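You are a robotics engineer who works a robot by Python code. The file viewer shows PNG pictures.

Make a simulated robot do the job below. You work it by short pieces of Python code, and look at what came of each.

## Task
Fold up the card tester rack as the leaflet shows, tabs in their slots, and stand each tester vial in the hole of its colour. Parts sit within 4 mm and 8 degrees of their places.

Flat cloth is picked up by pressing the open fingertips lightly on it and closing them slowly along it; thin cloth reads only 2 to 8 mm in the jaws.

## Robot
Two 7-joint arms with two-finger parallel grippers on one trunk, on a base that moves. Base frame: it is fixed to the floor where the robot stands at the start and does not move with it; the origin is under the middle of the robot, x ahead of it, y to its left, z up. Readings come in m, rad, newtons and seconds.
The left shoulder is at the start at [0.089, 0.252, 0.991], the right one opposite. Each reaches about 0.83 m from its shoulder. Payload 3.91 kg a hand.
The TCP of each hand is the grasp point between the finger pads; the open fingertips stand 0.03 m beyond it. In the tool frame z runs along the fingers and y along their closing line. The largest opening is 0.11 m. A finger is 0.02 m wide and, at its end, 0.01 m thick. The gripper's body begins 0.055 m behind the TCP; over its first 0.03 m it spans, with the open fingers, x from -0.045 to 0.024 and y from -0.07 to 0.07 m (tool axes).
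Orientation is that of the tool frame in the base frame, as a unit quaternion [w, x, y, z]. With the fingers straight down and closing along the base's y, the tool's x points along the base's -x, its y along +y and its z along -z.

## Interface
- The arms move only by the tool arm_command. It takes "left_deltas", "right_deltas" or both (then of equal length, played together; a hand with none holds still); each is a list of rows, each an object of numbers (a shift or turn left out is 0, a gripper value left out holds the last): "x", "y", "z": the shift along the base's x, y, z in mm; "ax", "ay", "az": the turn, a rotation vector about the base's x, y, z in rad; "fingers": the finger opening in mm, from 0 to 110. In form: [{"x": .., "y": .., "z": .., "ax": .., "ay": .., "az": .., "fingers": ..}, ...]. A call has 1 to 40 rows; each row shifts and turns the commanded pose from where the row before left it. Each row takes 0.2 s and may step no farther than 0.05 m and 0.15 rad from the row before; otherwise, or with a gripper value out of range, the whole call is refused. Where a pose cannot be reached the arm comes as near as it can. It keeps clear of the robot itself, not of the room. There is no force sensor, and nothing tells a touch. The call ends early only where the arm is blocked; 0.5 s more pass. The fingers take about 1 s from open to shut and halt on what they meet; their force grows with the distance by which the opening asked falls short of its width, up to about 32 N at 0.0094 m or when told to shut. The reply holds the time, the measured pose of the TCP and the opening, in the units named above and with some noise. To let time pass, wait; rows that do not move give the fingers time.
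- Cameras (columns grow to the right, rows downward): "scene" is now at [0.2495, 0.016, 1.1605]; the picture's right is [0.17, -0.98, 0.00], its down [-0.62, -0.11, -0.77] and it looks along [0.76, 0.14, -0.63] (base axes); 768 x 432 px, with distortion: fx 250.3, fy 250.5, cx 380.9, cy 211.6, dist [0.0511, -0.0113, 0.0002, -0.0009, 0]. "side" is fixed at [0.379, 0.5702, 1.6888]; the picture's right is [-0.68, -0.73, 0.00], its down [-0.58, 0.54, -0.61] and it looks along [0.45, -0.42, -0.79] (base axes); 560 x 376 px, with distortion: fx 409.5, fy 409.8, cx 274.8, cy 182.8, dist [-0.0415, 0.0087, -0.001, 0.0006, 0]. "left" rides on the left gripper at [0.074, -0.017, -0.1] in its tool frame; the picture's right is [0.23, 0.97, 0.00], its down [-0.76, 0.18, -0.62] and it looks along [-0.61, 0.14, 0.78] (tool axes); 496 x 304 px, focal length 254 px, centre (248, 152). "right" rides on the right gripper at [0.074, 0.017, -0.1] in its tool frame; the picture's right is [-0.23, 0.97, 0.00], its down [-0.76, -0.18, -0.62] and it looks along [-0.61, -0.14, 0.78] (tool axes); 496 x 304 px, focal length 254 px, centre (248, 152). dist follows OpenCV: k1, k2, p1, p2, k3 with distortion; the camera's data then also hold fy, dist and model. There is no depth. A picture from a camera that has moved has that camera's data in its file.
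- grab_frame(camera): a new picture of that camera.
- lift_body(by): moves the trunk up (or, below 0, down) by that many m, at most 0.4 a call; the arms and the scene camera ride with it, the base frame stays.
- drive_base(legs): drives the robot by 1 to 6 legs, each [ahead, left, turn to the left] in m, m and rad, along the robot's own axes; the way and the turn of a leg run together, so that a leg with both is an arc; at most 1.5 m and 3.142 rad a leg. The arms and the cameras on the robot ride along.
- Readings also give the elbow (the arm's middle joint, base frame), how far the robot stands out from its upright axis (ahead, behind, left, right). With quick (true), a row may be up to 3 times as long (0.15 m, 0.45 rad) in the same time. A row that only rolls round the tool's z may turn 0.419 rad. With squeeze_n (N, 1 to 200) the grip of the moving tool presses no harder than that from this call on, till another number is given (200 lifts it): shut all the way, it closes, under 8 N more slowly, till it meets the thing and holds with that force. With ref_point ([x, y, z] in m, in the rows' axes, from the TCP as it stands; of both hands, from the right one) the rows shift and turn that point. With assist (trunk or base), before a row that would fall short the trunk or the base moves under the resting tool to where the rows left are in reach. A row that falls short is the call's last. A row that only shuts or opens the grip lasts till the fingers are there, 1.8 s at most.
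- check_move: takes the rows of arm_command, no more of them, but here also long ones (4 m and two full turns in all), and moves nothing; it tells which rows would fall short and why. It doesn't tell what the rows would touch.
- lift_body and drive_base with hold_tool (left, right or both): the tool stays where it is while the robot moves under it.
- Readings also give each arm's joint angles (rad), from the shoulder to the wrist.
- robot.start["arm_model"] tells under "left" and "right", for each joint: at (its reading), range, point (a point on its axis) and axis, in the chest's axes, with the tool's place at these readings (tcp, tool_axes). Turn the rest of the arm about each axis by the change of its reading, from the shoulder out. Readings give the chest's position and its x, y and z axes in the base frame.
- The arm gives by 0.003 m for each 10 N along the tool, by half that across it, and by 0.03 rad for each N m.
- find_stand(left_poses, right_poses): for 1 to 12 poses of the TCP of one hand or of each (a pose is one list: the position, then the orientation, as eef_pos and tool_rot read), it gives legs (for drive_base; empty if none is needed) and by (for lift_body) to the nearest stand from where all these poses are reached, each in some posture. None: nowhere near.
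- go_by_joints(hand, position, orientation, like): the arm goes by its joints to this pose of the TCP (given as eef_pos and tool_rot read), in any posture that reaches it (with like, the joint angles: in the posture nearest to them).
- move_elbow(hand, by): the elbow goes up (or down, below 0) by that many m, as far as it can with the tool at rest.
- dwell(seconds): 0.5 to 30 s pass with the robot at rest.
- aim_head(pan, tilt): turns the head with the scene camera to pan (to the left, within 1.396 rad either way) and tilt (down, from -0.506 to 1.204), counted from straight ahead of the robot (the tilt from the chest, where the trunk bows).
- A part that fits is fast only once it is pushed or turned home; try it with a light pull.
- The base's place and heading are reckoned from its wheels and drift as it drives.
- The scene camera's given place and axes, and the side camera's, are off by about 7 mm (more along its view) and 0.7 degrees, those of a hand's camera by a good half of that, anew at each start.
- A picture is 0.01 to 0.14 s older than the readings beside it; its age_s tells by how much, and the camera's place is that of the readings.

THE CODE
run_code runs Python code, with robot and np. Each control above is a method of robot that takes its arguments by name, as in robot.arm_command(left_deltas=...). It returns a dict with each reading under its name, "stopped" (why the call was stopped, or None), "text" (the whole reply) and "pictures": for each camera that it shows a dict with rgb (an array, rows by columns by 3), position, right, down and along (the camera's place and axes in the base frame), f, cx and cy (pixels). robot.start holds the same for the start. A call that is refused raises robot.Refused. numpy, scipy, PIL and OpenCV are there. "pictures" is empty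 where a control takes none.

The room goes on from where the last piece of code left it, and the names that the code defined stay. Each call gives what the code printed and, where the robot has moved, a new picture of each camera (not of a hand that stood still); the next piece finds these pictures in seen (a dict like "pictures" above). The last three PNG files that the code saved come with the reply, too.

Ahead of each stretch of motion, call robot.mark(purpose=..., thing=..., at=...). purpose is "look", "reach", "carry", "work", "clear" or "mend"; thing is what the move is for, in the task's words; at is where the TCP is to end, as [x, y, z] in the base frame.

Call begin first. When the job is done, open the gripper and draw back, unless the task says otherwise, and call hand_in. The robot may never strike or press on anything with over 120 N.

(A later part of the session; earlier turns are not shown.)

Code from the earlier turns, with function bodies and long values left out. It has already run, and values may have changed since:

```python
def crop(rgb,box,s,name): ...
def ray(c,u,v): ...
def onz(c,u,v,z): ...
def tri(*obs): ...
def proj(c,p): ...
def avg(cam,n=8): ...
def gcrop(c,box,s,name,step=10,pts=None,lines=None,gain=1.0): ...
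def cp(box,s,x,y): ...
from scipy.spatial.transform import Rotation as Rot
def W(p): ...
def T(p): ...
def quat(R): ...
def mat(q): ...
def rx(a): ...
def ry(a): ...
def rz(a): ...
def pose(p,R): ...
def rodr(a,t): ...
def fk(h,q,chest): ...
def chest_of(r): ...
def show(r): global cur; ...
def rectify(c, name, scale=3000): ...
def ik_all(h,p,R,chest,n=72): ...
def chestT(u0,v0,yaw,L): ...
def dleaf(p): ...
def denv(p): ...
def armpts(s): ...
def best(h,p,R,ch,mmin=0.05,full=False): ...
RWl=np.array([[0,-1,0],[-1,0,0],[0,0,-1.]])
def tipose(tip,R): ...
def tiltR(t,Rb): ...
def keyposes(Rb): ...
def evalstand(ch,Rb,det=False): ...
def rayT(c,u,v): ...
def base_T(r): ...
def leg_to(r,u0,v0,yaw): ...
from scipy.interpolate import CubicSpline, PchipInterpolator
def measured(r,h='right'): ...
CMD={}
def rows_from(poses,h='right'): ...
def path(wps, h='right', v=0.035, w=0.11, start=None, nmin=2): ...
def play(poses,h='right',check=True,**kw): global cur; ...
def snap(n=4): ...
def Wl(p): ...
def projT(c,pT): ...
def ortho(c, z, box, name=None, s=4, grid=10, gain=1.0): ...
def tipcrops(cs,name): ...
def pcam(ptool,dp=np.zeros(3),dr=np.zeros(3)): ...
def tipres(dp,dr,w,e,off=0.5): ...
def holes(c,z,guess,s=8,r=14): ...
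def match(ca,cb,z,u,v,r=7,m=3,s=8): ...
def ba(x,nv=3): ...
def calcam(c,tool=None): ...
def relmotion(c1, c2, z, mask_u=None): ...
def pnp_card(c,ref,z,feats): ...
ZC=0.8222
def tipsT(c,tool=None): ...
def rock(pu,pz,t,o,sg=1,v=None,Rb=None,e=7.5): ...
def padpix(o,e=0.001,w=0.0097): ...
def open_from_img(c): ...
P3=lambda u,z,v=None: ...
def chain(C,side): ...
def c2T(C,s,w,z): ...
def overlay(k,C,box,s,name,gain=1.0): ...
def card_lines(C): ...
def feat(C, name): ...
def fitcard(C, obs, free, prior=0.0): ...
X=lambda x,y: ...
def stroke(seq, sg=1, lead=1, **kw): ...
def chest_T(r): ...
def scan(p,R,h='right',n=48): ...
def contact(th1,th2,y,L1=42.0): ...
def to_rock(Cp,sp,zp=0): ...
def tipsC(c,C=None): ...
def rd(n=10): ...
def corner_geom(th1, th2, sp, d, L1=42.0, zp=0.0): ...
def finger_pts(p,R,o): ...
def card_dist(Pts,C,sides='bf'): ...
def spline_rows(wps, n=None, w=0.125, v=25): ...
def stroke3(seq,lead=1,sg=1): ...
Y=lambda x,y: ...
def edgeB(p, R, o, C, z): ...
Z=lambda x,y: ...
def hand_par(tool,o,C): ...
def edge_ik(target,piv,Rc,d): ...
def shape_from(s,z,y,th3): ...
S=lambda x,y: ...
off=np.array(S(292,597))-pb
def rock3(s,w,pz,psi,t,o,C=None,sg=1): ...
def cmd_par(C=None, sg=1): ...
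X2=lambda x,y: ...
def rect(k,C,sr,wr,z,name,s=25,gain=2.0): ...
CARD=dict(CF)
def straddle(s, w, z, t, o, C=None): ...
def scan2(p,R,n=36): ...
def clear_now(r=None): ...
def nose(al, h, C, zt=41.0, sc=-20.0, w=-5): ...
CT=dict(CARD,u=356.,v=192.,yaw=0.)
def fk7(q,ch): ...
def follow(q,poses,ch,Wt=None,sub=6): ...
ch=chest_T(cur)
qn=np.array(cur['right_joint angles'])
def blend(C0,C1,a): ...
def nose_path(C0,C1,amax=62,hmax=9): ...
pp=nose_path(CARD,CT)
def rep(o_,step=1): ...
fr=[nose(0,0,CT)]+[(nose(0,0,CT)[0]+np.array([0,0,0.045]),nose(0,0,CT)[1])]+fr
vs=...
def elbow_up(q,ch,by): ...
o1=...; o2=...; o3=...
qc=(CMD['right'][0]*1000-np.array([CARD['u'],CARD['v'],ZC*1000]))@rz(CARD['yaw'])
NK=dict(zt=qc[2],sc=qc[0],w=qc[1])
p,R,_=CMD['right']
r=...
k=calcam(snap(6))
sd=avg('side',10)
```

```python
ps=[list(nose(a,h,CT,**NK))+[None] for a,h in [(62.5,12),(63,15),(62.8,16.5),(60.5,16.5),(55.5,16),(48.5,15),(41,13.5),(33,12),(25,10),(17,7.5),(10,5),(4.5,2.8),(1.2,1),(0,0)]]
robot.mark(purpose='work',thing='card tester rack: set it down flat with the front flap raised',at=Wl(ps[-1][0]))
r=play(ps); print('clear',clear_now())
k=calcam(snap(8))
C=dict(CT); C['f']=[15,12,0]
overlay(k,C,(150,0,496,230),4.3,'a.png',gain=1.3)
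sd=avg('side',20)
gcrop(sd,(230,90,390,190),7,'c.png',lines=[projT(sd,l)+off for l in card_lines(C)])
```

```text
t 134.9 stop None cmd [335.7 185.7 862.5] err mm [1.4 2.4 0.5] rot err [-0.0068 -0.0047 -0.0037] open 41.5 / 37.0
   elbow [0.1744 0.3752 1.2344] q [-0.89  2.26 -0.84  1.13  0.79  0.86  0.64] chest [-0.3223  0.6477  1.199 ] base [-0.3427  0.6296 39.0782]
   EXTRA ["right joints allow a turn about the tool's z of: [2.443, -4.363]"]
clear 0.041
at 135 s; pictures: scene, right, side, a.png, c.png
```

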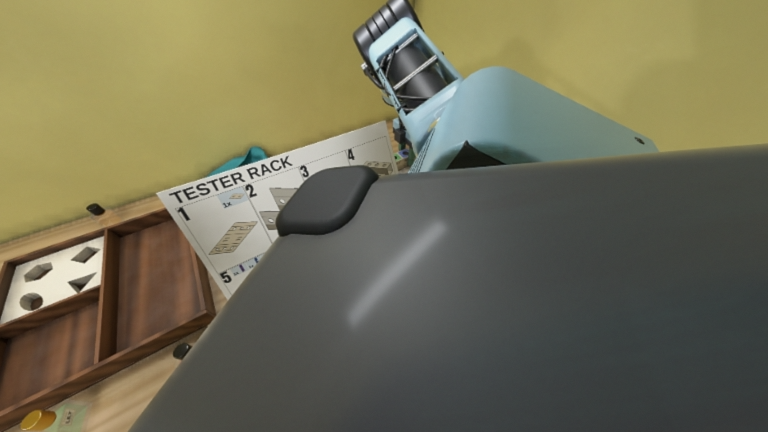

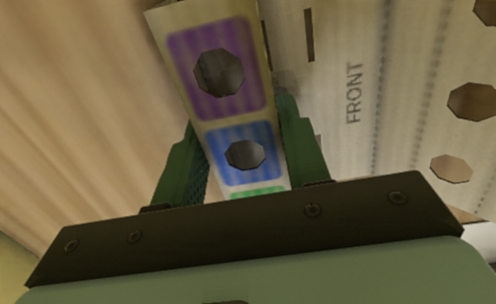

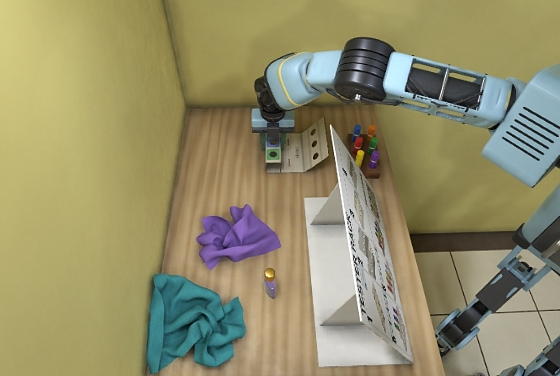

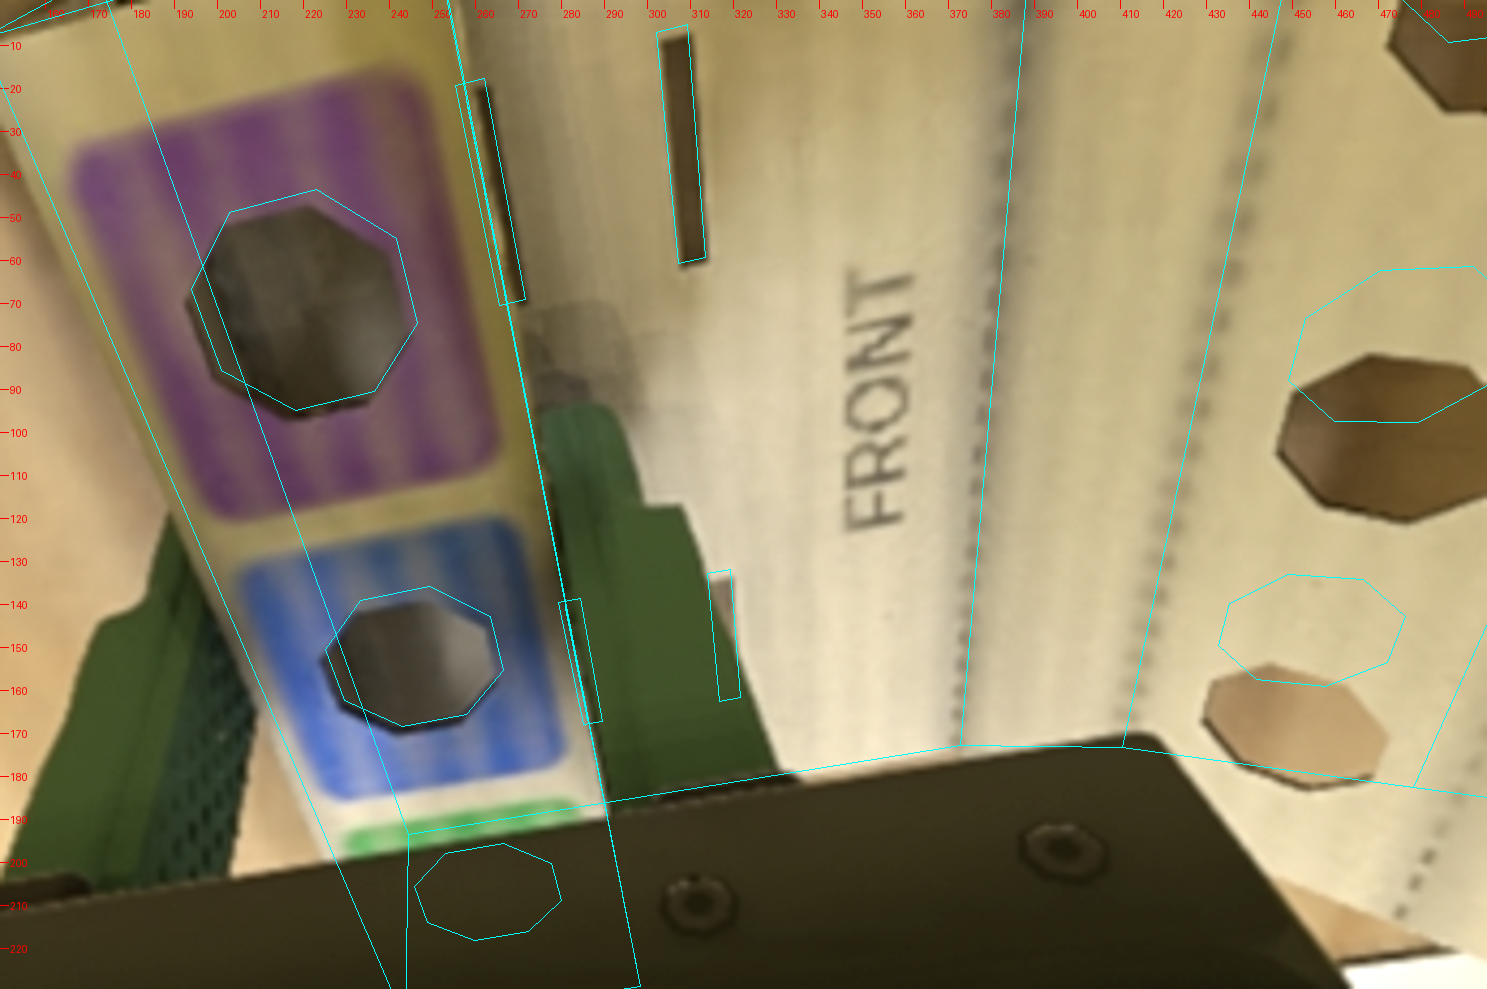

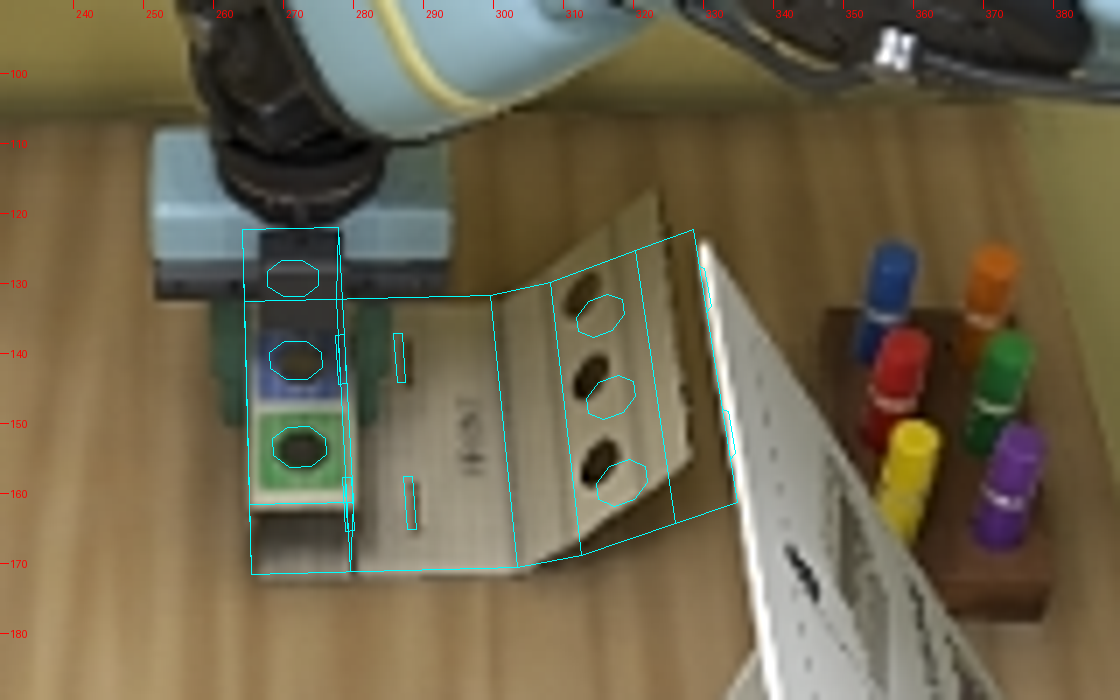

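```python
obs=[(k,('f','slot',-53.7),Z(674,35)),(k,('f','slot',-25.7),Z(693,265)),(k,('f','hole',0),Z(1388,437)),(k,('f','hole',45.8),Z(1294,727)),(k,('f',2,74.7),Z(1392,935))]
C['f']=[30,20,0]
C=fitcard(C,obs[:2],['u','v'])
off=np.array(S(517,572))-projT(sd,feat(C,('f',0,74.7)))[0]; print(off)
obs+= [(sd,('f',3,74.7),np.array(S(692,458))-off),(sd,('f',3,-74.7),np.array(S(656,187))-off),(sd,('f','hole',45.8),np.array(S(599,464))-off),(sd,('f','hole',0),np.array(S(591,377))-off)]
C=fitcard(C,obs,['u','v','f0','f1','f2'])
overlay(k,C,(150,0,496,230),4.3,'a.png',gain=1.3)
gcrop(sd,(255,110,335,180),12,'c.png',lines=[projT(sd,l)+off for l in card_lines(C)])
print(chain(C,'f')[0],tipsC(k,C))
```

```text
fit {'u': np.float64(355.8), 'v': np.float64(192.7)} res [-0.1 -0.1  0.1  0.1]
[0.2063 0.1053]
fit {'u': np.float64(355.8), 'v': np.float64(192.8), 'f0': np.float64(38.7), 'f1': np.float64(18.8), 'f2': np.float64(-24.8)} res [-0.1  0.2  0.1  0.3  0.6 -0.  -0.2 -0.4 -0.1 -0.1  0.2  0.5 -0.7 -0.1 -0.6 -0.7 -1.  -0.5]
[[-104.4       0.    ]
 [-124.3916   15.9905]
 [-145.4537   48.9328]
 [-167.1034   62.7813]] [array([-39.3,  -4.8,  10.7]), array([ 2.2, -4.9, 10.9])]
at 135 s; pictures: a.png, c.png
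```

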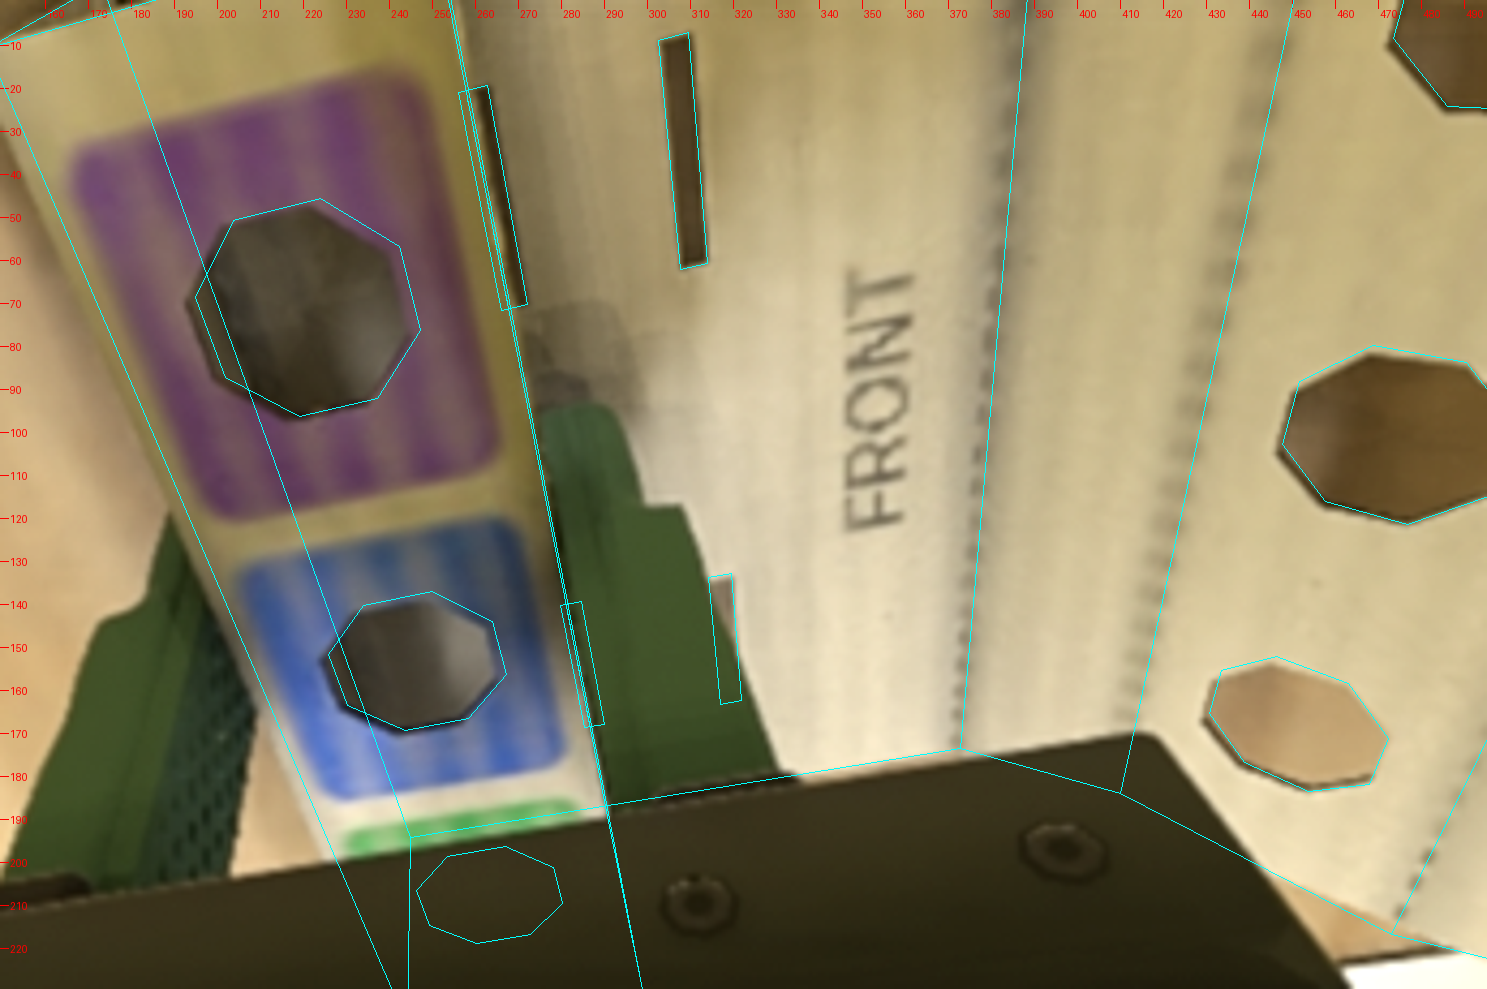

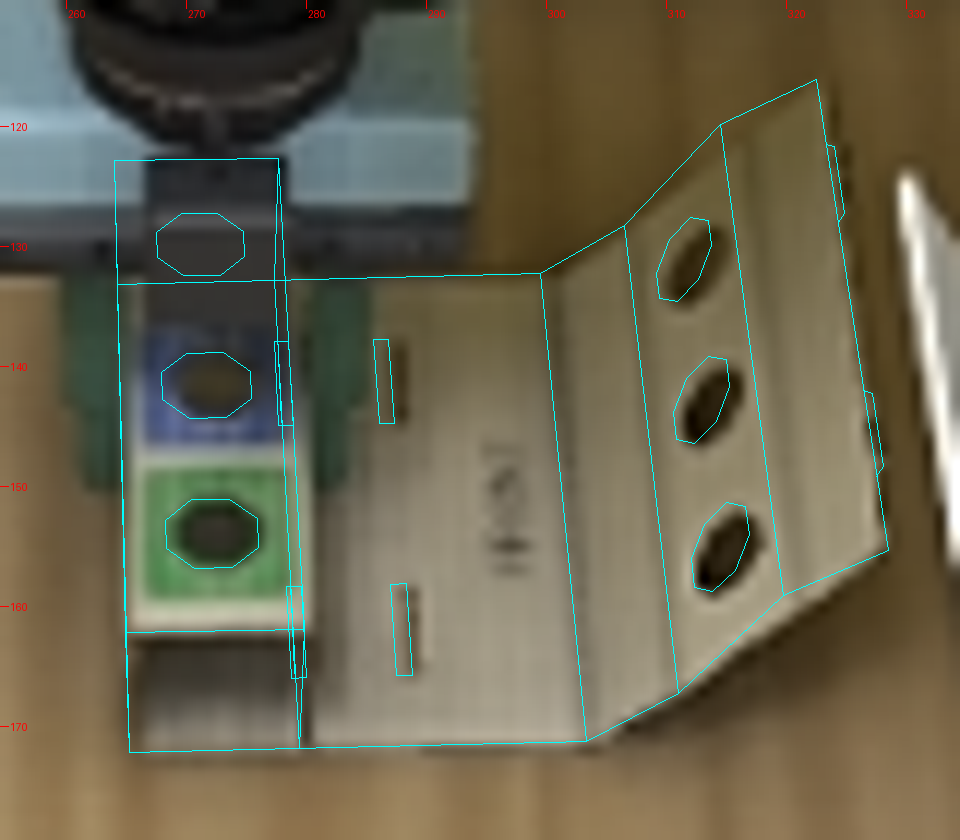

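```python
sd=avg('side',40); k=calcam(snap(16))
S2=lambda x,y:(255+x/12-0.5,110+y/12-0.5)
gcrop(sd,(295,140,335,180),24,'c.png',gain=1.5,step=5)
gcrop(k,(400,170,496,240),12,'b.png',gain=1.0)
print(np.array(S2(398,382))-projT(sd,feat(C,('f','slot',-39.7)))[0],np.array(S2(411,631))-projT(sd,feat(C,('f','slot',39.7)))[0])
```

```text
[1.3621 0.1925] [0.9975 0.2469]
at 135 s; pictures: c.png, b.png
```

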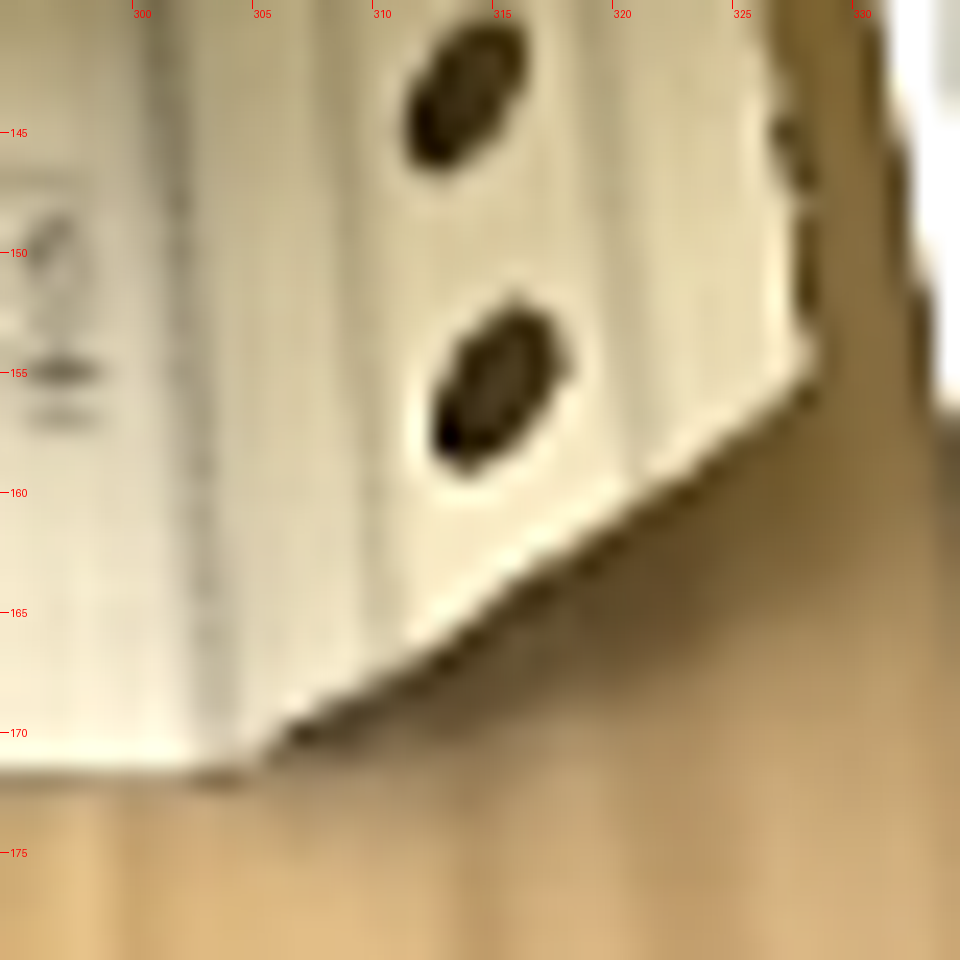

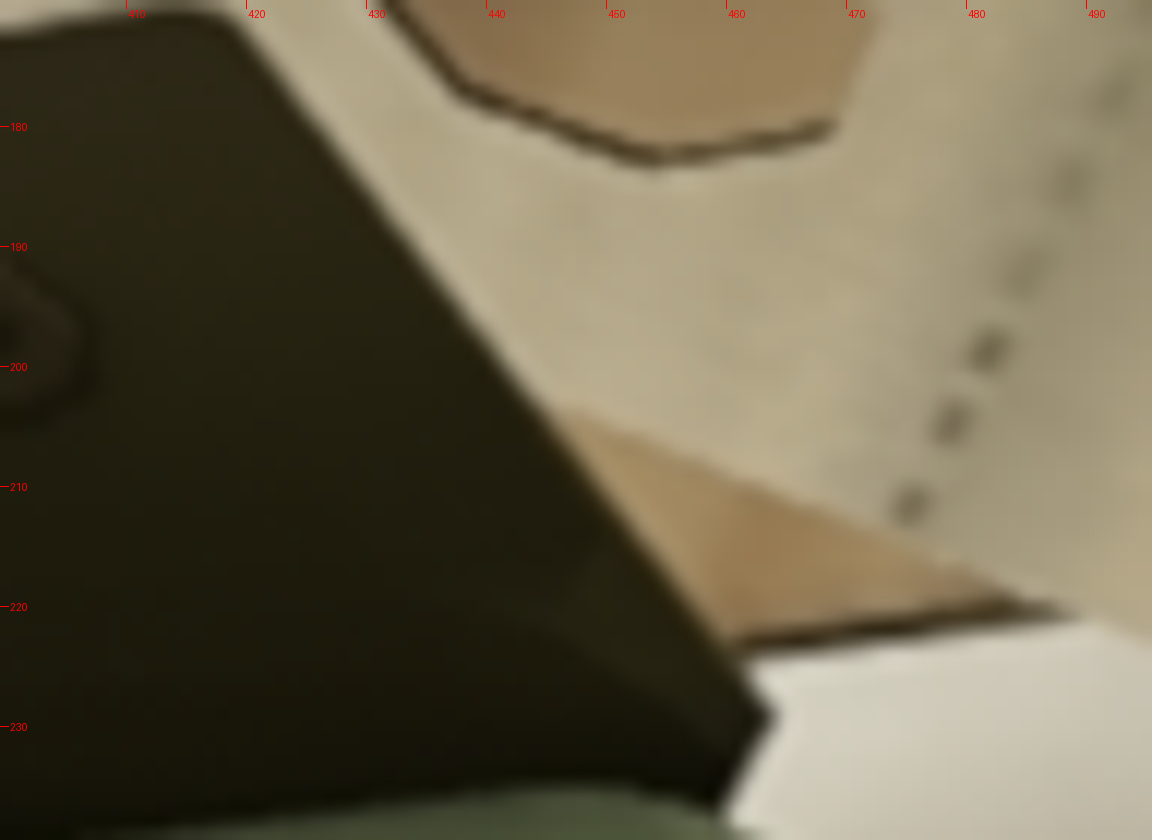

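```python
off=np.array([1.1,0.2]); S3=lambda x,y:np.array((295+x/24-0.5,140+y/24-0.5))-off
B3_=lambda x,y:(400+x/12-0.5,170+y/12-0.5)
obs=[(k,('f','slot',-53.7),Z(674,35)),(k,('f','slot',-25.7),Z(693,265)),(k,('f','hole',0),Z(1392,437)),(k,('f','hole',45.8),Z(1294,727)),(k,('f',2,74.7),B3_(893,543)),
(sd,('f',3,74.7),S3(815,370)),(sd,('f',2,74.7),S3(642,490)),(sd,('f',1,74.7),S3(395,668)),(sd,('f','hole',45.8),S3(498,387)),(sd,('f','hole',0),S3(467,95))]
C['f']=[35,12,0]
C=fitcard(C,obs,['u','v','f0','f1'])
overlay(k,C,(350,0,496,240),5,'a.png',gain=1.2)
print(chain(C,'f')[0])
```

```text
fit {'u': np.float64(356.2), 'v': np.float64(192.8), 'f0': np.float64(41.4), 'f1': np.float64(11.2)} res [-0.7  0.4 -0.5  0.5  0.2 -0.1  0.2 -0.4  1.   0.6 -0.6 -0.8  0.  -0.5  0.6 -0.1  0.2 -0.4 -0.  -0.6]
[[-104.4       0.    ]
 [-123.5987   16.9343]
 [-147.319    48.0174]
 [-162.9101   68.4479]]
at 135 s; pictures: a.png
```

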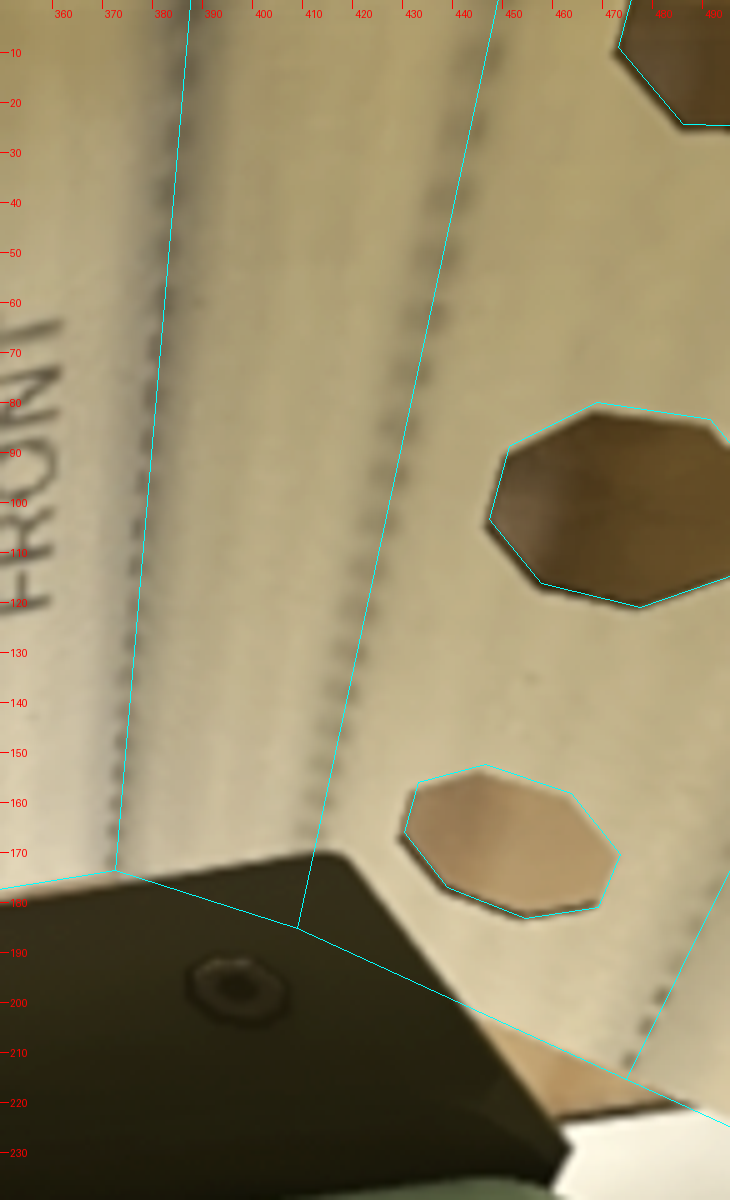

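```python
CARD=dict(C)
p,R,_=CMD['right']
ps=[[p,R,62.],[p+np.array([0,0,0.006]),R,None],[p+np.array([0,0,0.022]),R,None],[p+np.array([-0.002,0,0.042]),R,None],[p+np.array([-0.008,-0.001,0.057]),R,None],[p+np.array([-0.014,-0.002,0.062]),R,None]]
robot.mark(purpose='clear',thing='card tester rack: back tube',at=Wl(ps[-1][0]))
r=play(ps,squeeze_n=200)
r=robot.move_elbow(hand='right',by=0.06); cur=r
p,R=measured(r); print(r['stopped'],r['time_s'],T(r['right_elbow']),np.round(r['right_joint angles'],2),np.round((p-CMD['right'][0])*1000,1),clear_now())
print([l for l in r['text'].split('\n') if l.split(':')[0] not in robot.start])
k=calcam(snap(8))
overlay(k,CARD,(150,0,496,230),4.3,'a.png',gain=1.3)
```

```text
t 136.9 stop None cmd [321.7 183.7 924.5] err mm [-0.6  1.5  0.1] rot err [-0.0068 -0.0047 -0.0037] open 62.4 / 62.0
   elbow [0.1612 0.3881 1.2906] q [-0.67  2.34 -1.02  1.28  0.76  0.89  0.59] chest [-0.3221  0.6477  1.1989] base [-0.3426  0.6295 39.0782]
   EXTRA ["right joints allow a turn about the tool's z of: [2.618, -4.538]"]
None 138.2 [0.1313 0.3321 1.3126] [-0.36  2.22 -0.93  1.28  0.24  0.77  0.89] [-0.4  1.6  0.3] 0.094
['right hand out of reach, approached as far as the arm can: row 1']
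at 138 s; pictures: scene, right, side, a.png
```

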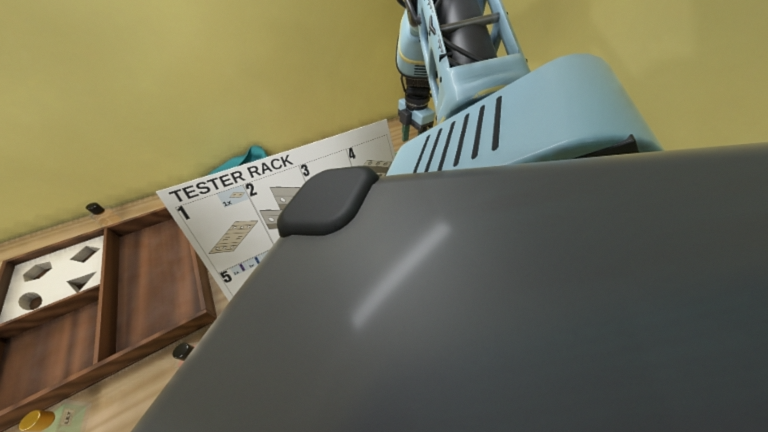

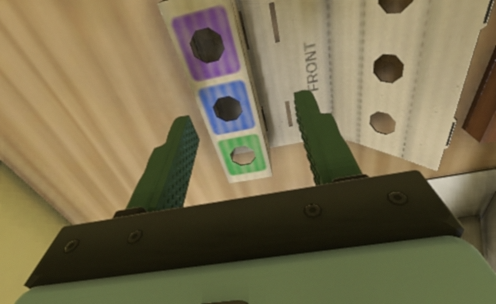

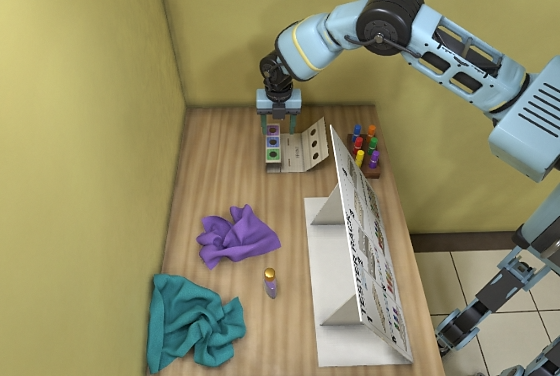

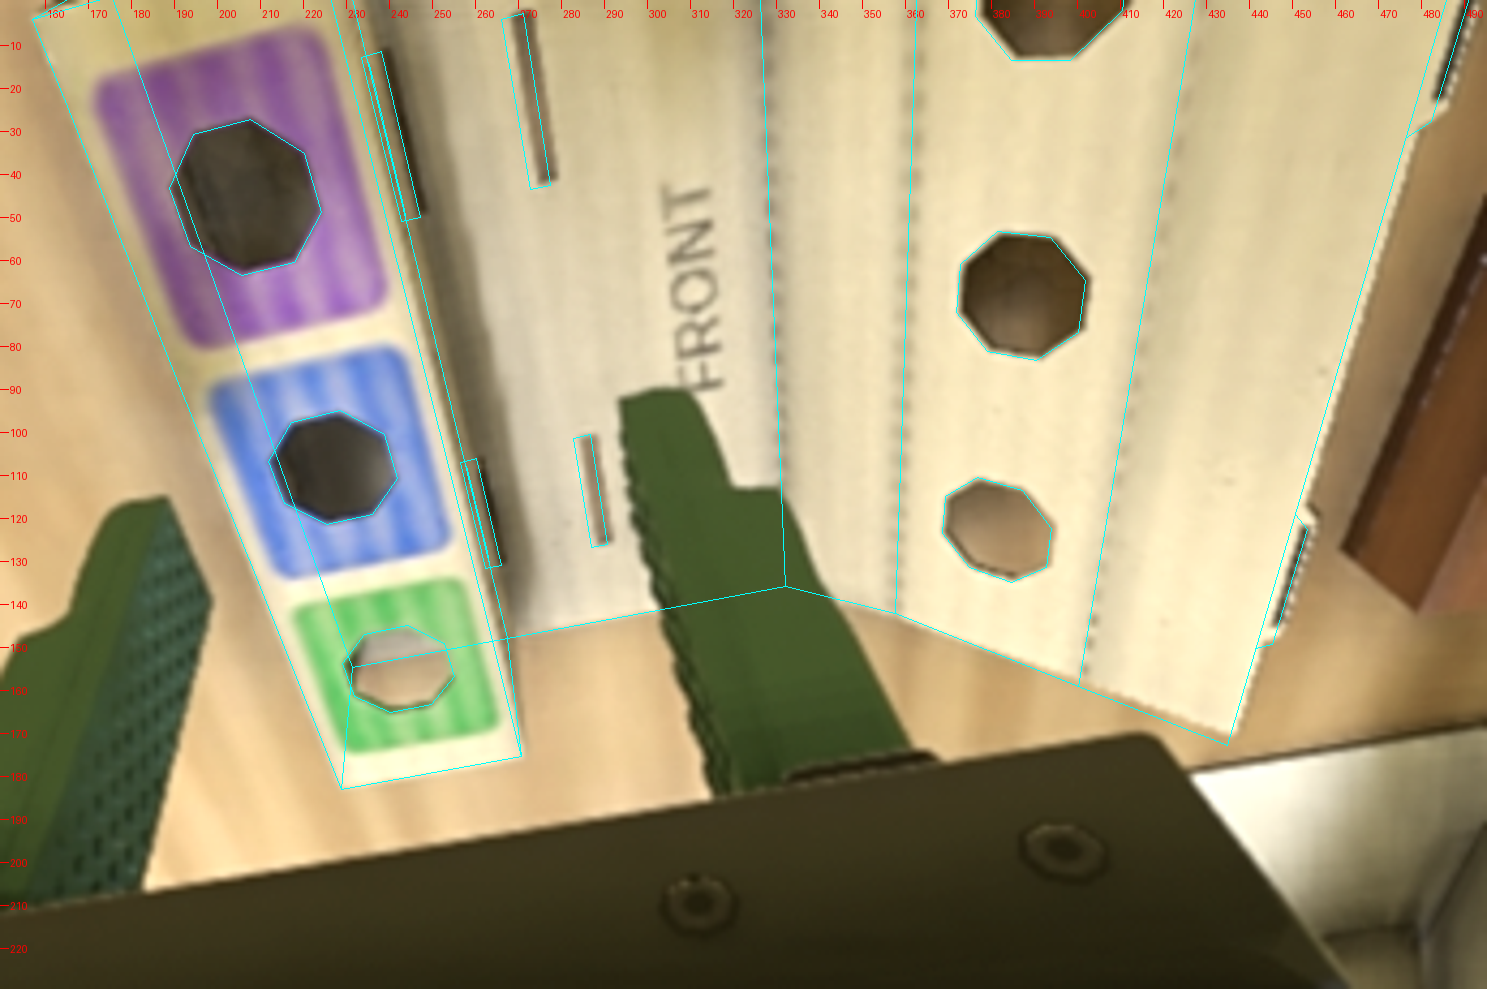

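```python
def spline_rows(wps,n=None,w=0.125,v=25,sg=1):
    wps=np.array(wps,float); P=[rock3(*x,sg=sg) for x in wps]; c=[0]
    for (p0,R0),(p1,R1) in zip(P[:-1],P[1:]):
        c.append(c[-1]+max(np.linalg.norm(p1-p0)*1000/v,Rot.from_matrix(R1@R0.T).magnitude()/w,0.6))
    n=n or int(np.ceil(c[-1]))+2
    sp=np.minimum(np.minimum(np.arange(1,n+1),np.arange(n,0,-1)),2.5); x=np.cumsum(sp)/sp.sum()*c[-1]
    return [list(r_) for r_ in PchipInterpolator(c,wps)(x)]
def body_pts(p,R):
    return p*1000+np.array([[x,y,z] for x in(-45,-10,24) for y in np.linspace(-62,62,17) for z in(-55,-70,-85,-110)])@R.T
def audit(seq,sg,C=None,show=True):
    C=CARD if C is None else C
    ps=stroke3(seq,sg=sg); o_=follow(cur['right_joint angles'],ps,chest_T(cur),sub=3)
    for x,oo in zip(seq,o_):
        p,R=rock3(*x,sg=sg); A,B=finger_pts(p,R,x[5])
        if show: print(np.round(x,1),'front f',round(card_dist(A,C),1),'rear f',round(card_dist(B,C),1),'body',round(card_dist(body_pts(p,R),C),1),'arm',round(oo[2]*1000),'q6',round(oo[0][5],2))
    print([None if x[2] is None else round(x[2],1) for x in ps])
    rows,end=rows_from(ps,'right'); print(robot.check_move(right_deltas=rows)['text'])
    return ps
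x0=cmd_par(sg=-1); print(np.round(x0,1))
wps=[x0,(-30,-10,894,0,10,85),(-62,-11,882,0,22,104),(-81,-12,854,0,31,106),(-88,-12,831,0,33.5,106),(-89,-12,819,0,34,102)]
seq=spline_rows(wps,v=22,sg=-1)
seq+=[[-89,-12,817.5,0,t,o] for t,o in [(34,98),(34,94.5),(33.7,91),(33.3,87.5),(33,84),(32.6,80.5),(32.2,77),(31.8,73.5),(31.4,70)]]
ps=audit(seq,-1)
```

```text
[  4.   -9.1 894.5  -0.   -0.   62. ]
[ -2.3  -9.2 894.5  -0.    1.6  66.5] front f 48.6 rear f 29.3 body 108.9 arm 95 q6 0.81
[-15.   -9.6 894.3  -0.    5.3  75.2] front f 50.6 rear f 29.2 body 108.8 arm 95 q6 0.86
[-31.1 -10.  893.9   0.   10.4  85.7] front f 36.4 rear f 28.9 body 110.4 arm 95 q6 0.93
[-48.  -10.5 889.6   0.   16.4  97.5] front f 30.5 rear f 25.2 body 104.7 arm 92 q6 1.02
[-63.7 -11.1 880.7   0.   22.8 104.3] front f 32.6 rear f 26.4 body 93.5 arm 85 q6 1.12
[-77.6 -11.9 861.2   0.   29.5 105.9] front f 28.7 rear f 23.6 body 69.9 arm 71 q6 1.23
[-85.8 -12.  840.7   0.   32.7 106. ] front f 20.8 rear f 17.2 body 47.0 arm 59 q6 1.27
[-88.6 -12.  825.7   0.   33.8 105. ] front f 13.8 rear f 9.6 body 30.8 arm 50 q6 1.28
[-89. -12. 819.   0.  34. 102.] front f 7.3 rear f 5.8 body 23.1 arm 46 q6 1.29
[-89.  -12.  817.5   0.   34.   98. ] front f 2.7 rear f 4.8 body 20.4 arm 44 q6 1.29
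[-89.  -12.  817.5   0.   34.   94.5] front f 0.3 rear f 4.8 body 19.4 arm 44 q6 1.3
[-89.  -12.  817.5   0.   33.7  91. ] front f 0.0 rear f 5.1 body 18.7 arm 44 q6 1.29
[-89.  -12.  817.5   0.   33.3  87.5] front f 0.0 rear f 5.6 body 18.1 arm 44 q6 1.29
[-89.  -12.  817.5   0.   33.   84. ] front f 0.0 rear f 6.0 body 17.4 arm 43 q6 1.29
[-89.  -12.  817.5   0.   32.6  80.5] front f 0.0 rear f 6.4 body 16.9 arm 43 q6 1.28
[-89.  -12.  817.5   0.   32.2  77. ] front f 0.0 rear f 6.9 body 16.3 arm 43 q6 1.27
[-89.  -12.  817.5   0.   31.8  73.5] front f 0.0 rear f 7.3 body 15.8 arm 43 q6 1.27
[-89.  -12.  817.5   0.   31.4  70. ] front f 0.0 rear f 7.8 body 15.3 arm 43 q6 1.26
[None, 66.5, 75.2, 85.7, 97.5, 104.3, None, None, None, None, 98.0, 94.5, 91.0, 87.5, 84.0, 80.5, 77.0, 73.5, 70.0]
every row is in reach
at 138 s; pictures: scene, side
```

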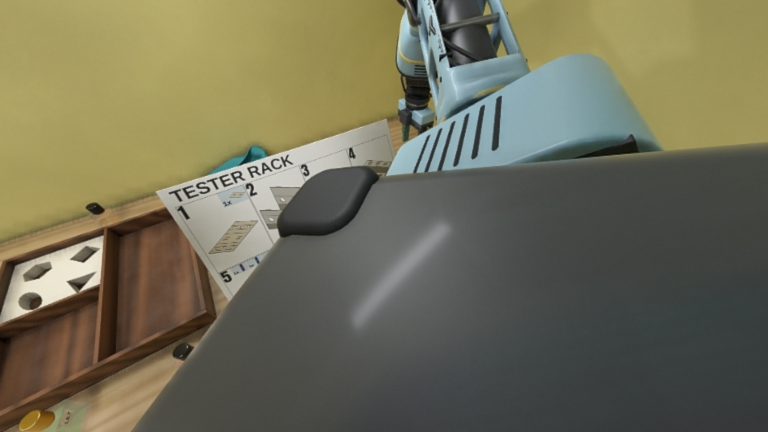

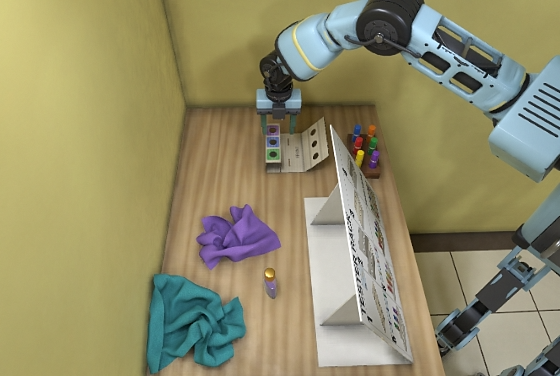

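```python
ps=stroke3(seq[:-2],sg=-1)
robot.mark(purpose='work',thing='card tester rack: curl the front flap',at=Wl(ps[-1][0]))
r=play(ps,squeeze_n=22); print('clear',clear_now())
k=calcam(snap(8))
overlay(k,CARD,(90,0,496,210),3.7,'a.png',gain=1.3)
sd=avg('side',20)
gcrop(sd,(255,110,335,180),12,'c.png')
print(tipsC(k,CARD))
```

```text
t 141.7 stop None cmd [244.2 180.8 867.5] err mm [-1.1  3.4  4.1] rot err [-0.0055 -0.0001  0.0035] open 75.8 / 77.0
   elbow [0.1588 0.3398 1.2239] q [-0.84  2.13 -0.64  1.02  0.06  1.26  1.03] chest [-0.3222  0.6477  1.1957] base [-0.3426  0.6295 39.0782]
   EXTRA ["right joints allow a turn about the tool's z of: [2.094, -4.538]"]
clear 0.044
[array([-161.1,   -8.8,   44.2]), array([-97. ,  -8.8,   3.8])]
at 142 s; pictures: scene, right, side, a.png, c.png
```

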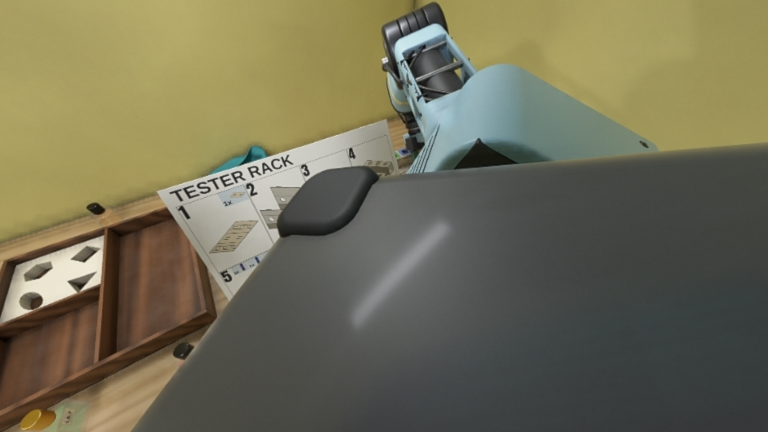

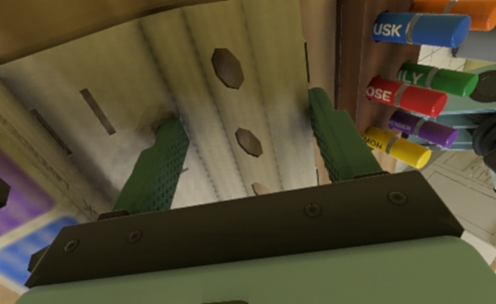

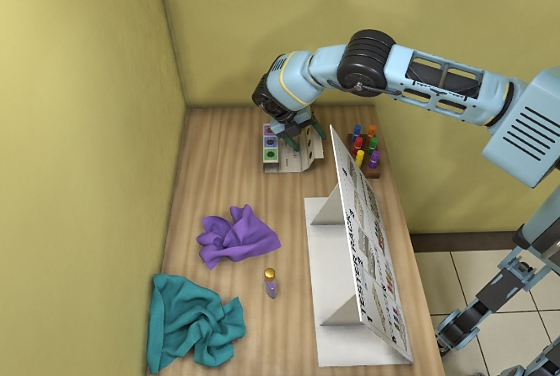

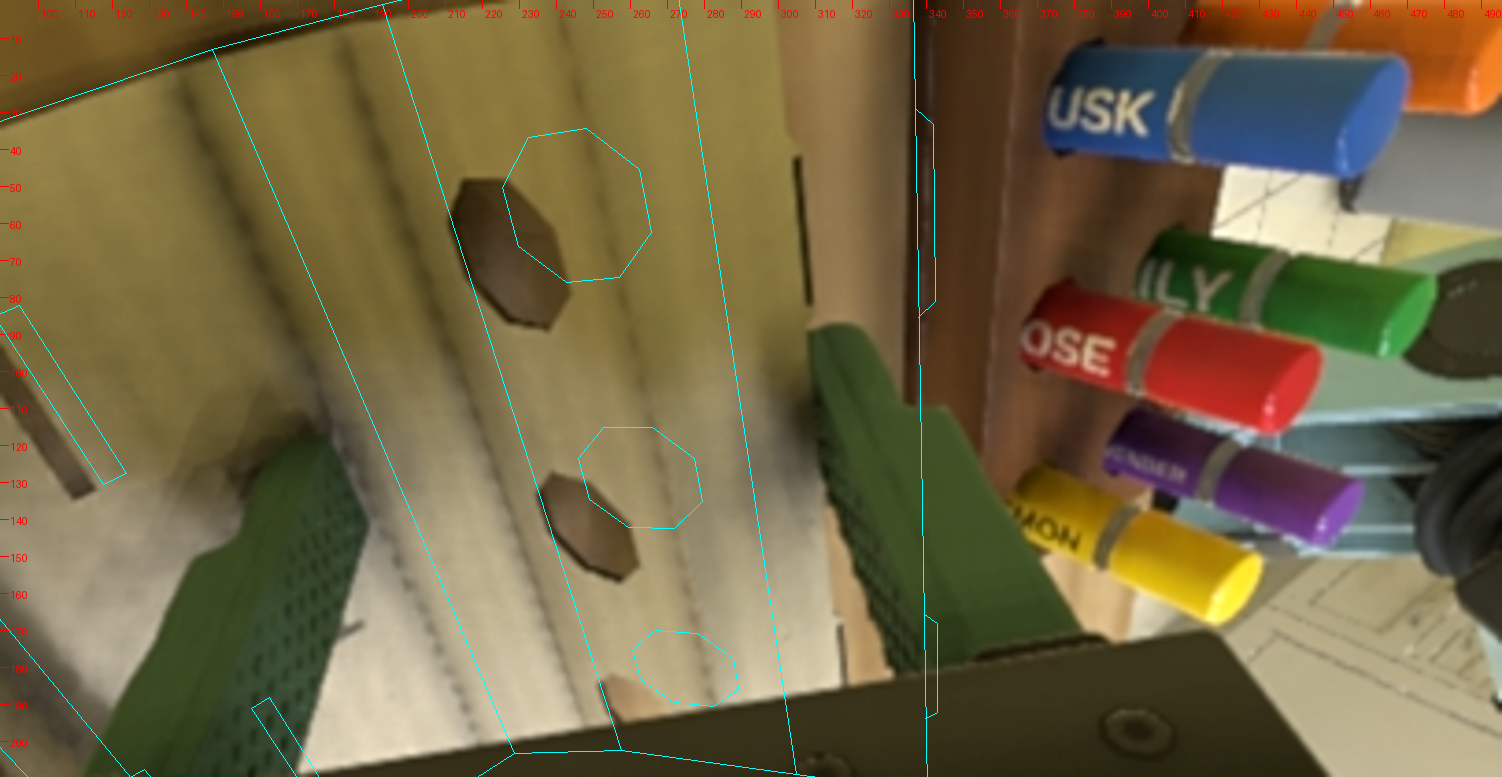

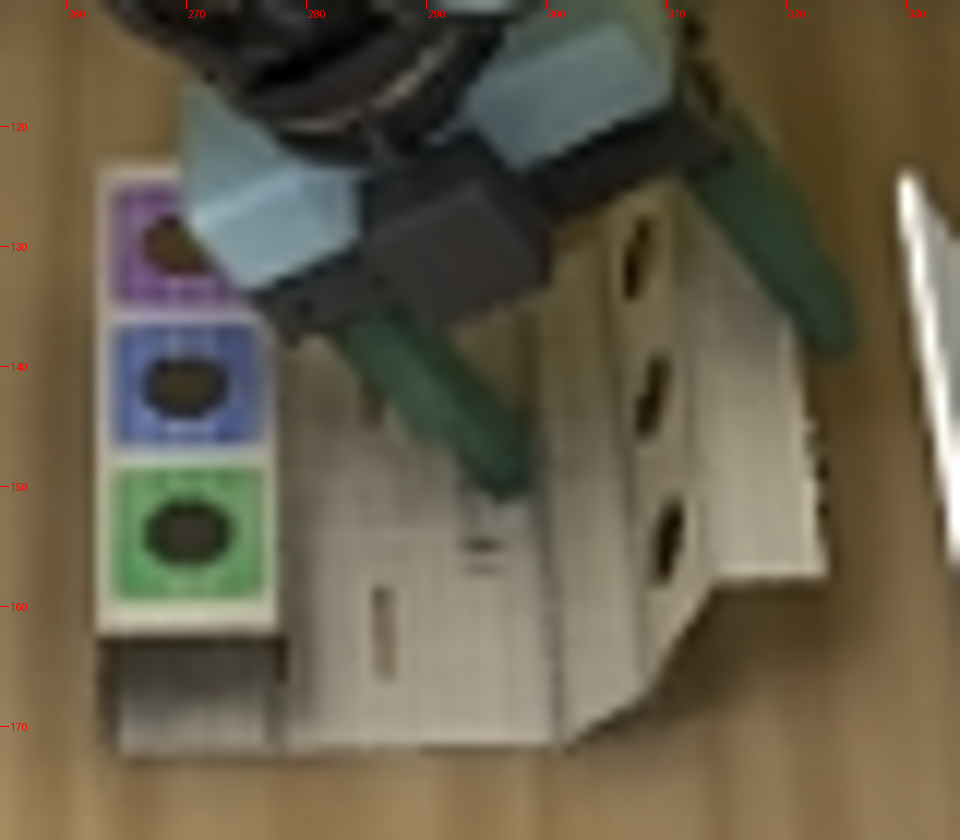

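```python
off=np.array([1.1,0.2]); S2o=lambda x,y:np.array(S2(x,y))-off
obs=[(k,('f','slot',-25.7),X(83,494)),(k,('f','hole',-45.8),X(511,253)),(k,('f','hole',0),X(588,526)),(k,('f',0,-74.7),X(178,64)),(k,('f',1,-74.7),X(338,25)),(k,('f','tab',-39.7),X(803,230)),
(sd,('f',3,74.7),S2o(828,576)),(sd,('f',2,74.7),S2o(718,581)),(sd,('f',1,74.7),S2o(645,695)),(sd,('f',0,74.7),S2o(562,745)),(sd,('f','hole',45.8),S2o(670,540)),(sd,('f','slot',39.7),S2o(383,633))]
C=dict(CARD);C['f']=[41,30,-60];C['u']+=5
C=fitcard(C,obs,['u','v','yaw','f0','f1','f2'])
overlay(k,C,(90,0,496,210),3.7,'a.png',gain=1.3)
gcrop(sd,(255,110,335,180),12,'c.png',lines=[projT(sd,l)+off for l in card_lines(C)])
print(chain(C,'f')[0],tipsC(k,C))
```

```text
fit {'u': np.float64(361.8), 'v': np.float64(192.6), 'yaw': np.float64(-0.2), 'f0': np.float64(46.2), 'f1': np.float64(26.3), 'f2': np.float64(-71.1)} res [-0.8  0.3  0.4  0.2  0.7  0.9 -0.5 -0.2  0.4 -0.5 -0.1  0.2  0.5 -0.2 -0.1 -0.2  0.6 -0.5  0.7 -0.1  0.4 -0.3  0.3 -0.2]
[[-104.4       0.    ]
 [-122.1077   18.4877]
 [-133.8442   55.7847]
 [-159.5356   56.448 ]] [array([-166.7,   -9.1,   44.2]), array([-102.5,   -8.9,    3.8])]
at 142 s; pictures: a.png, c.png
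```

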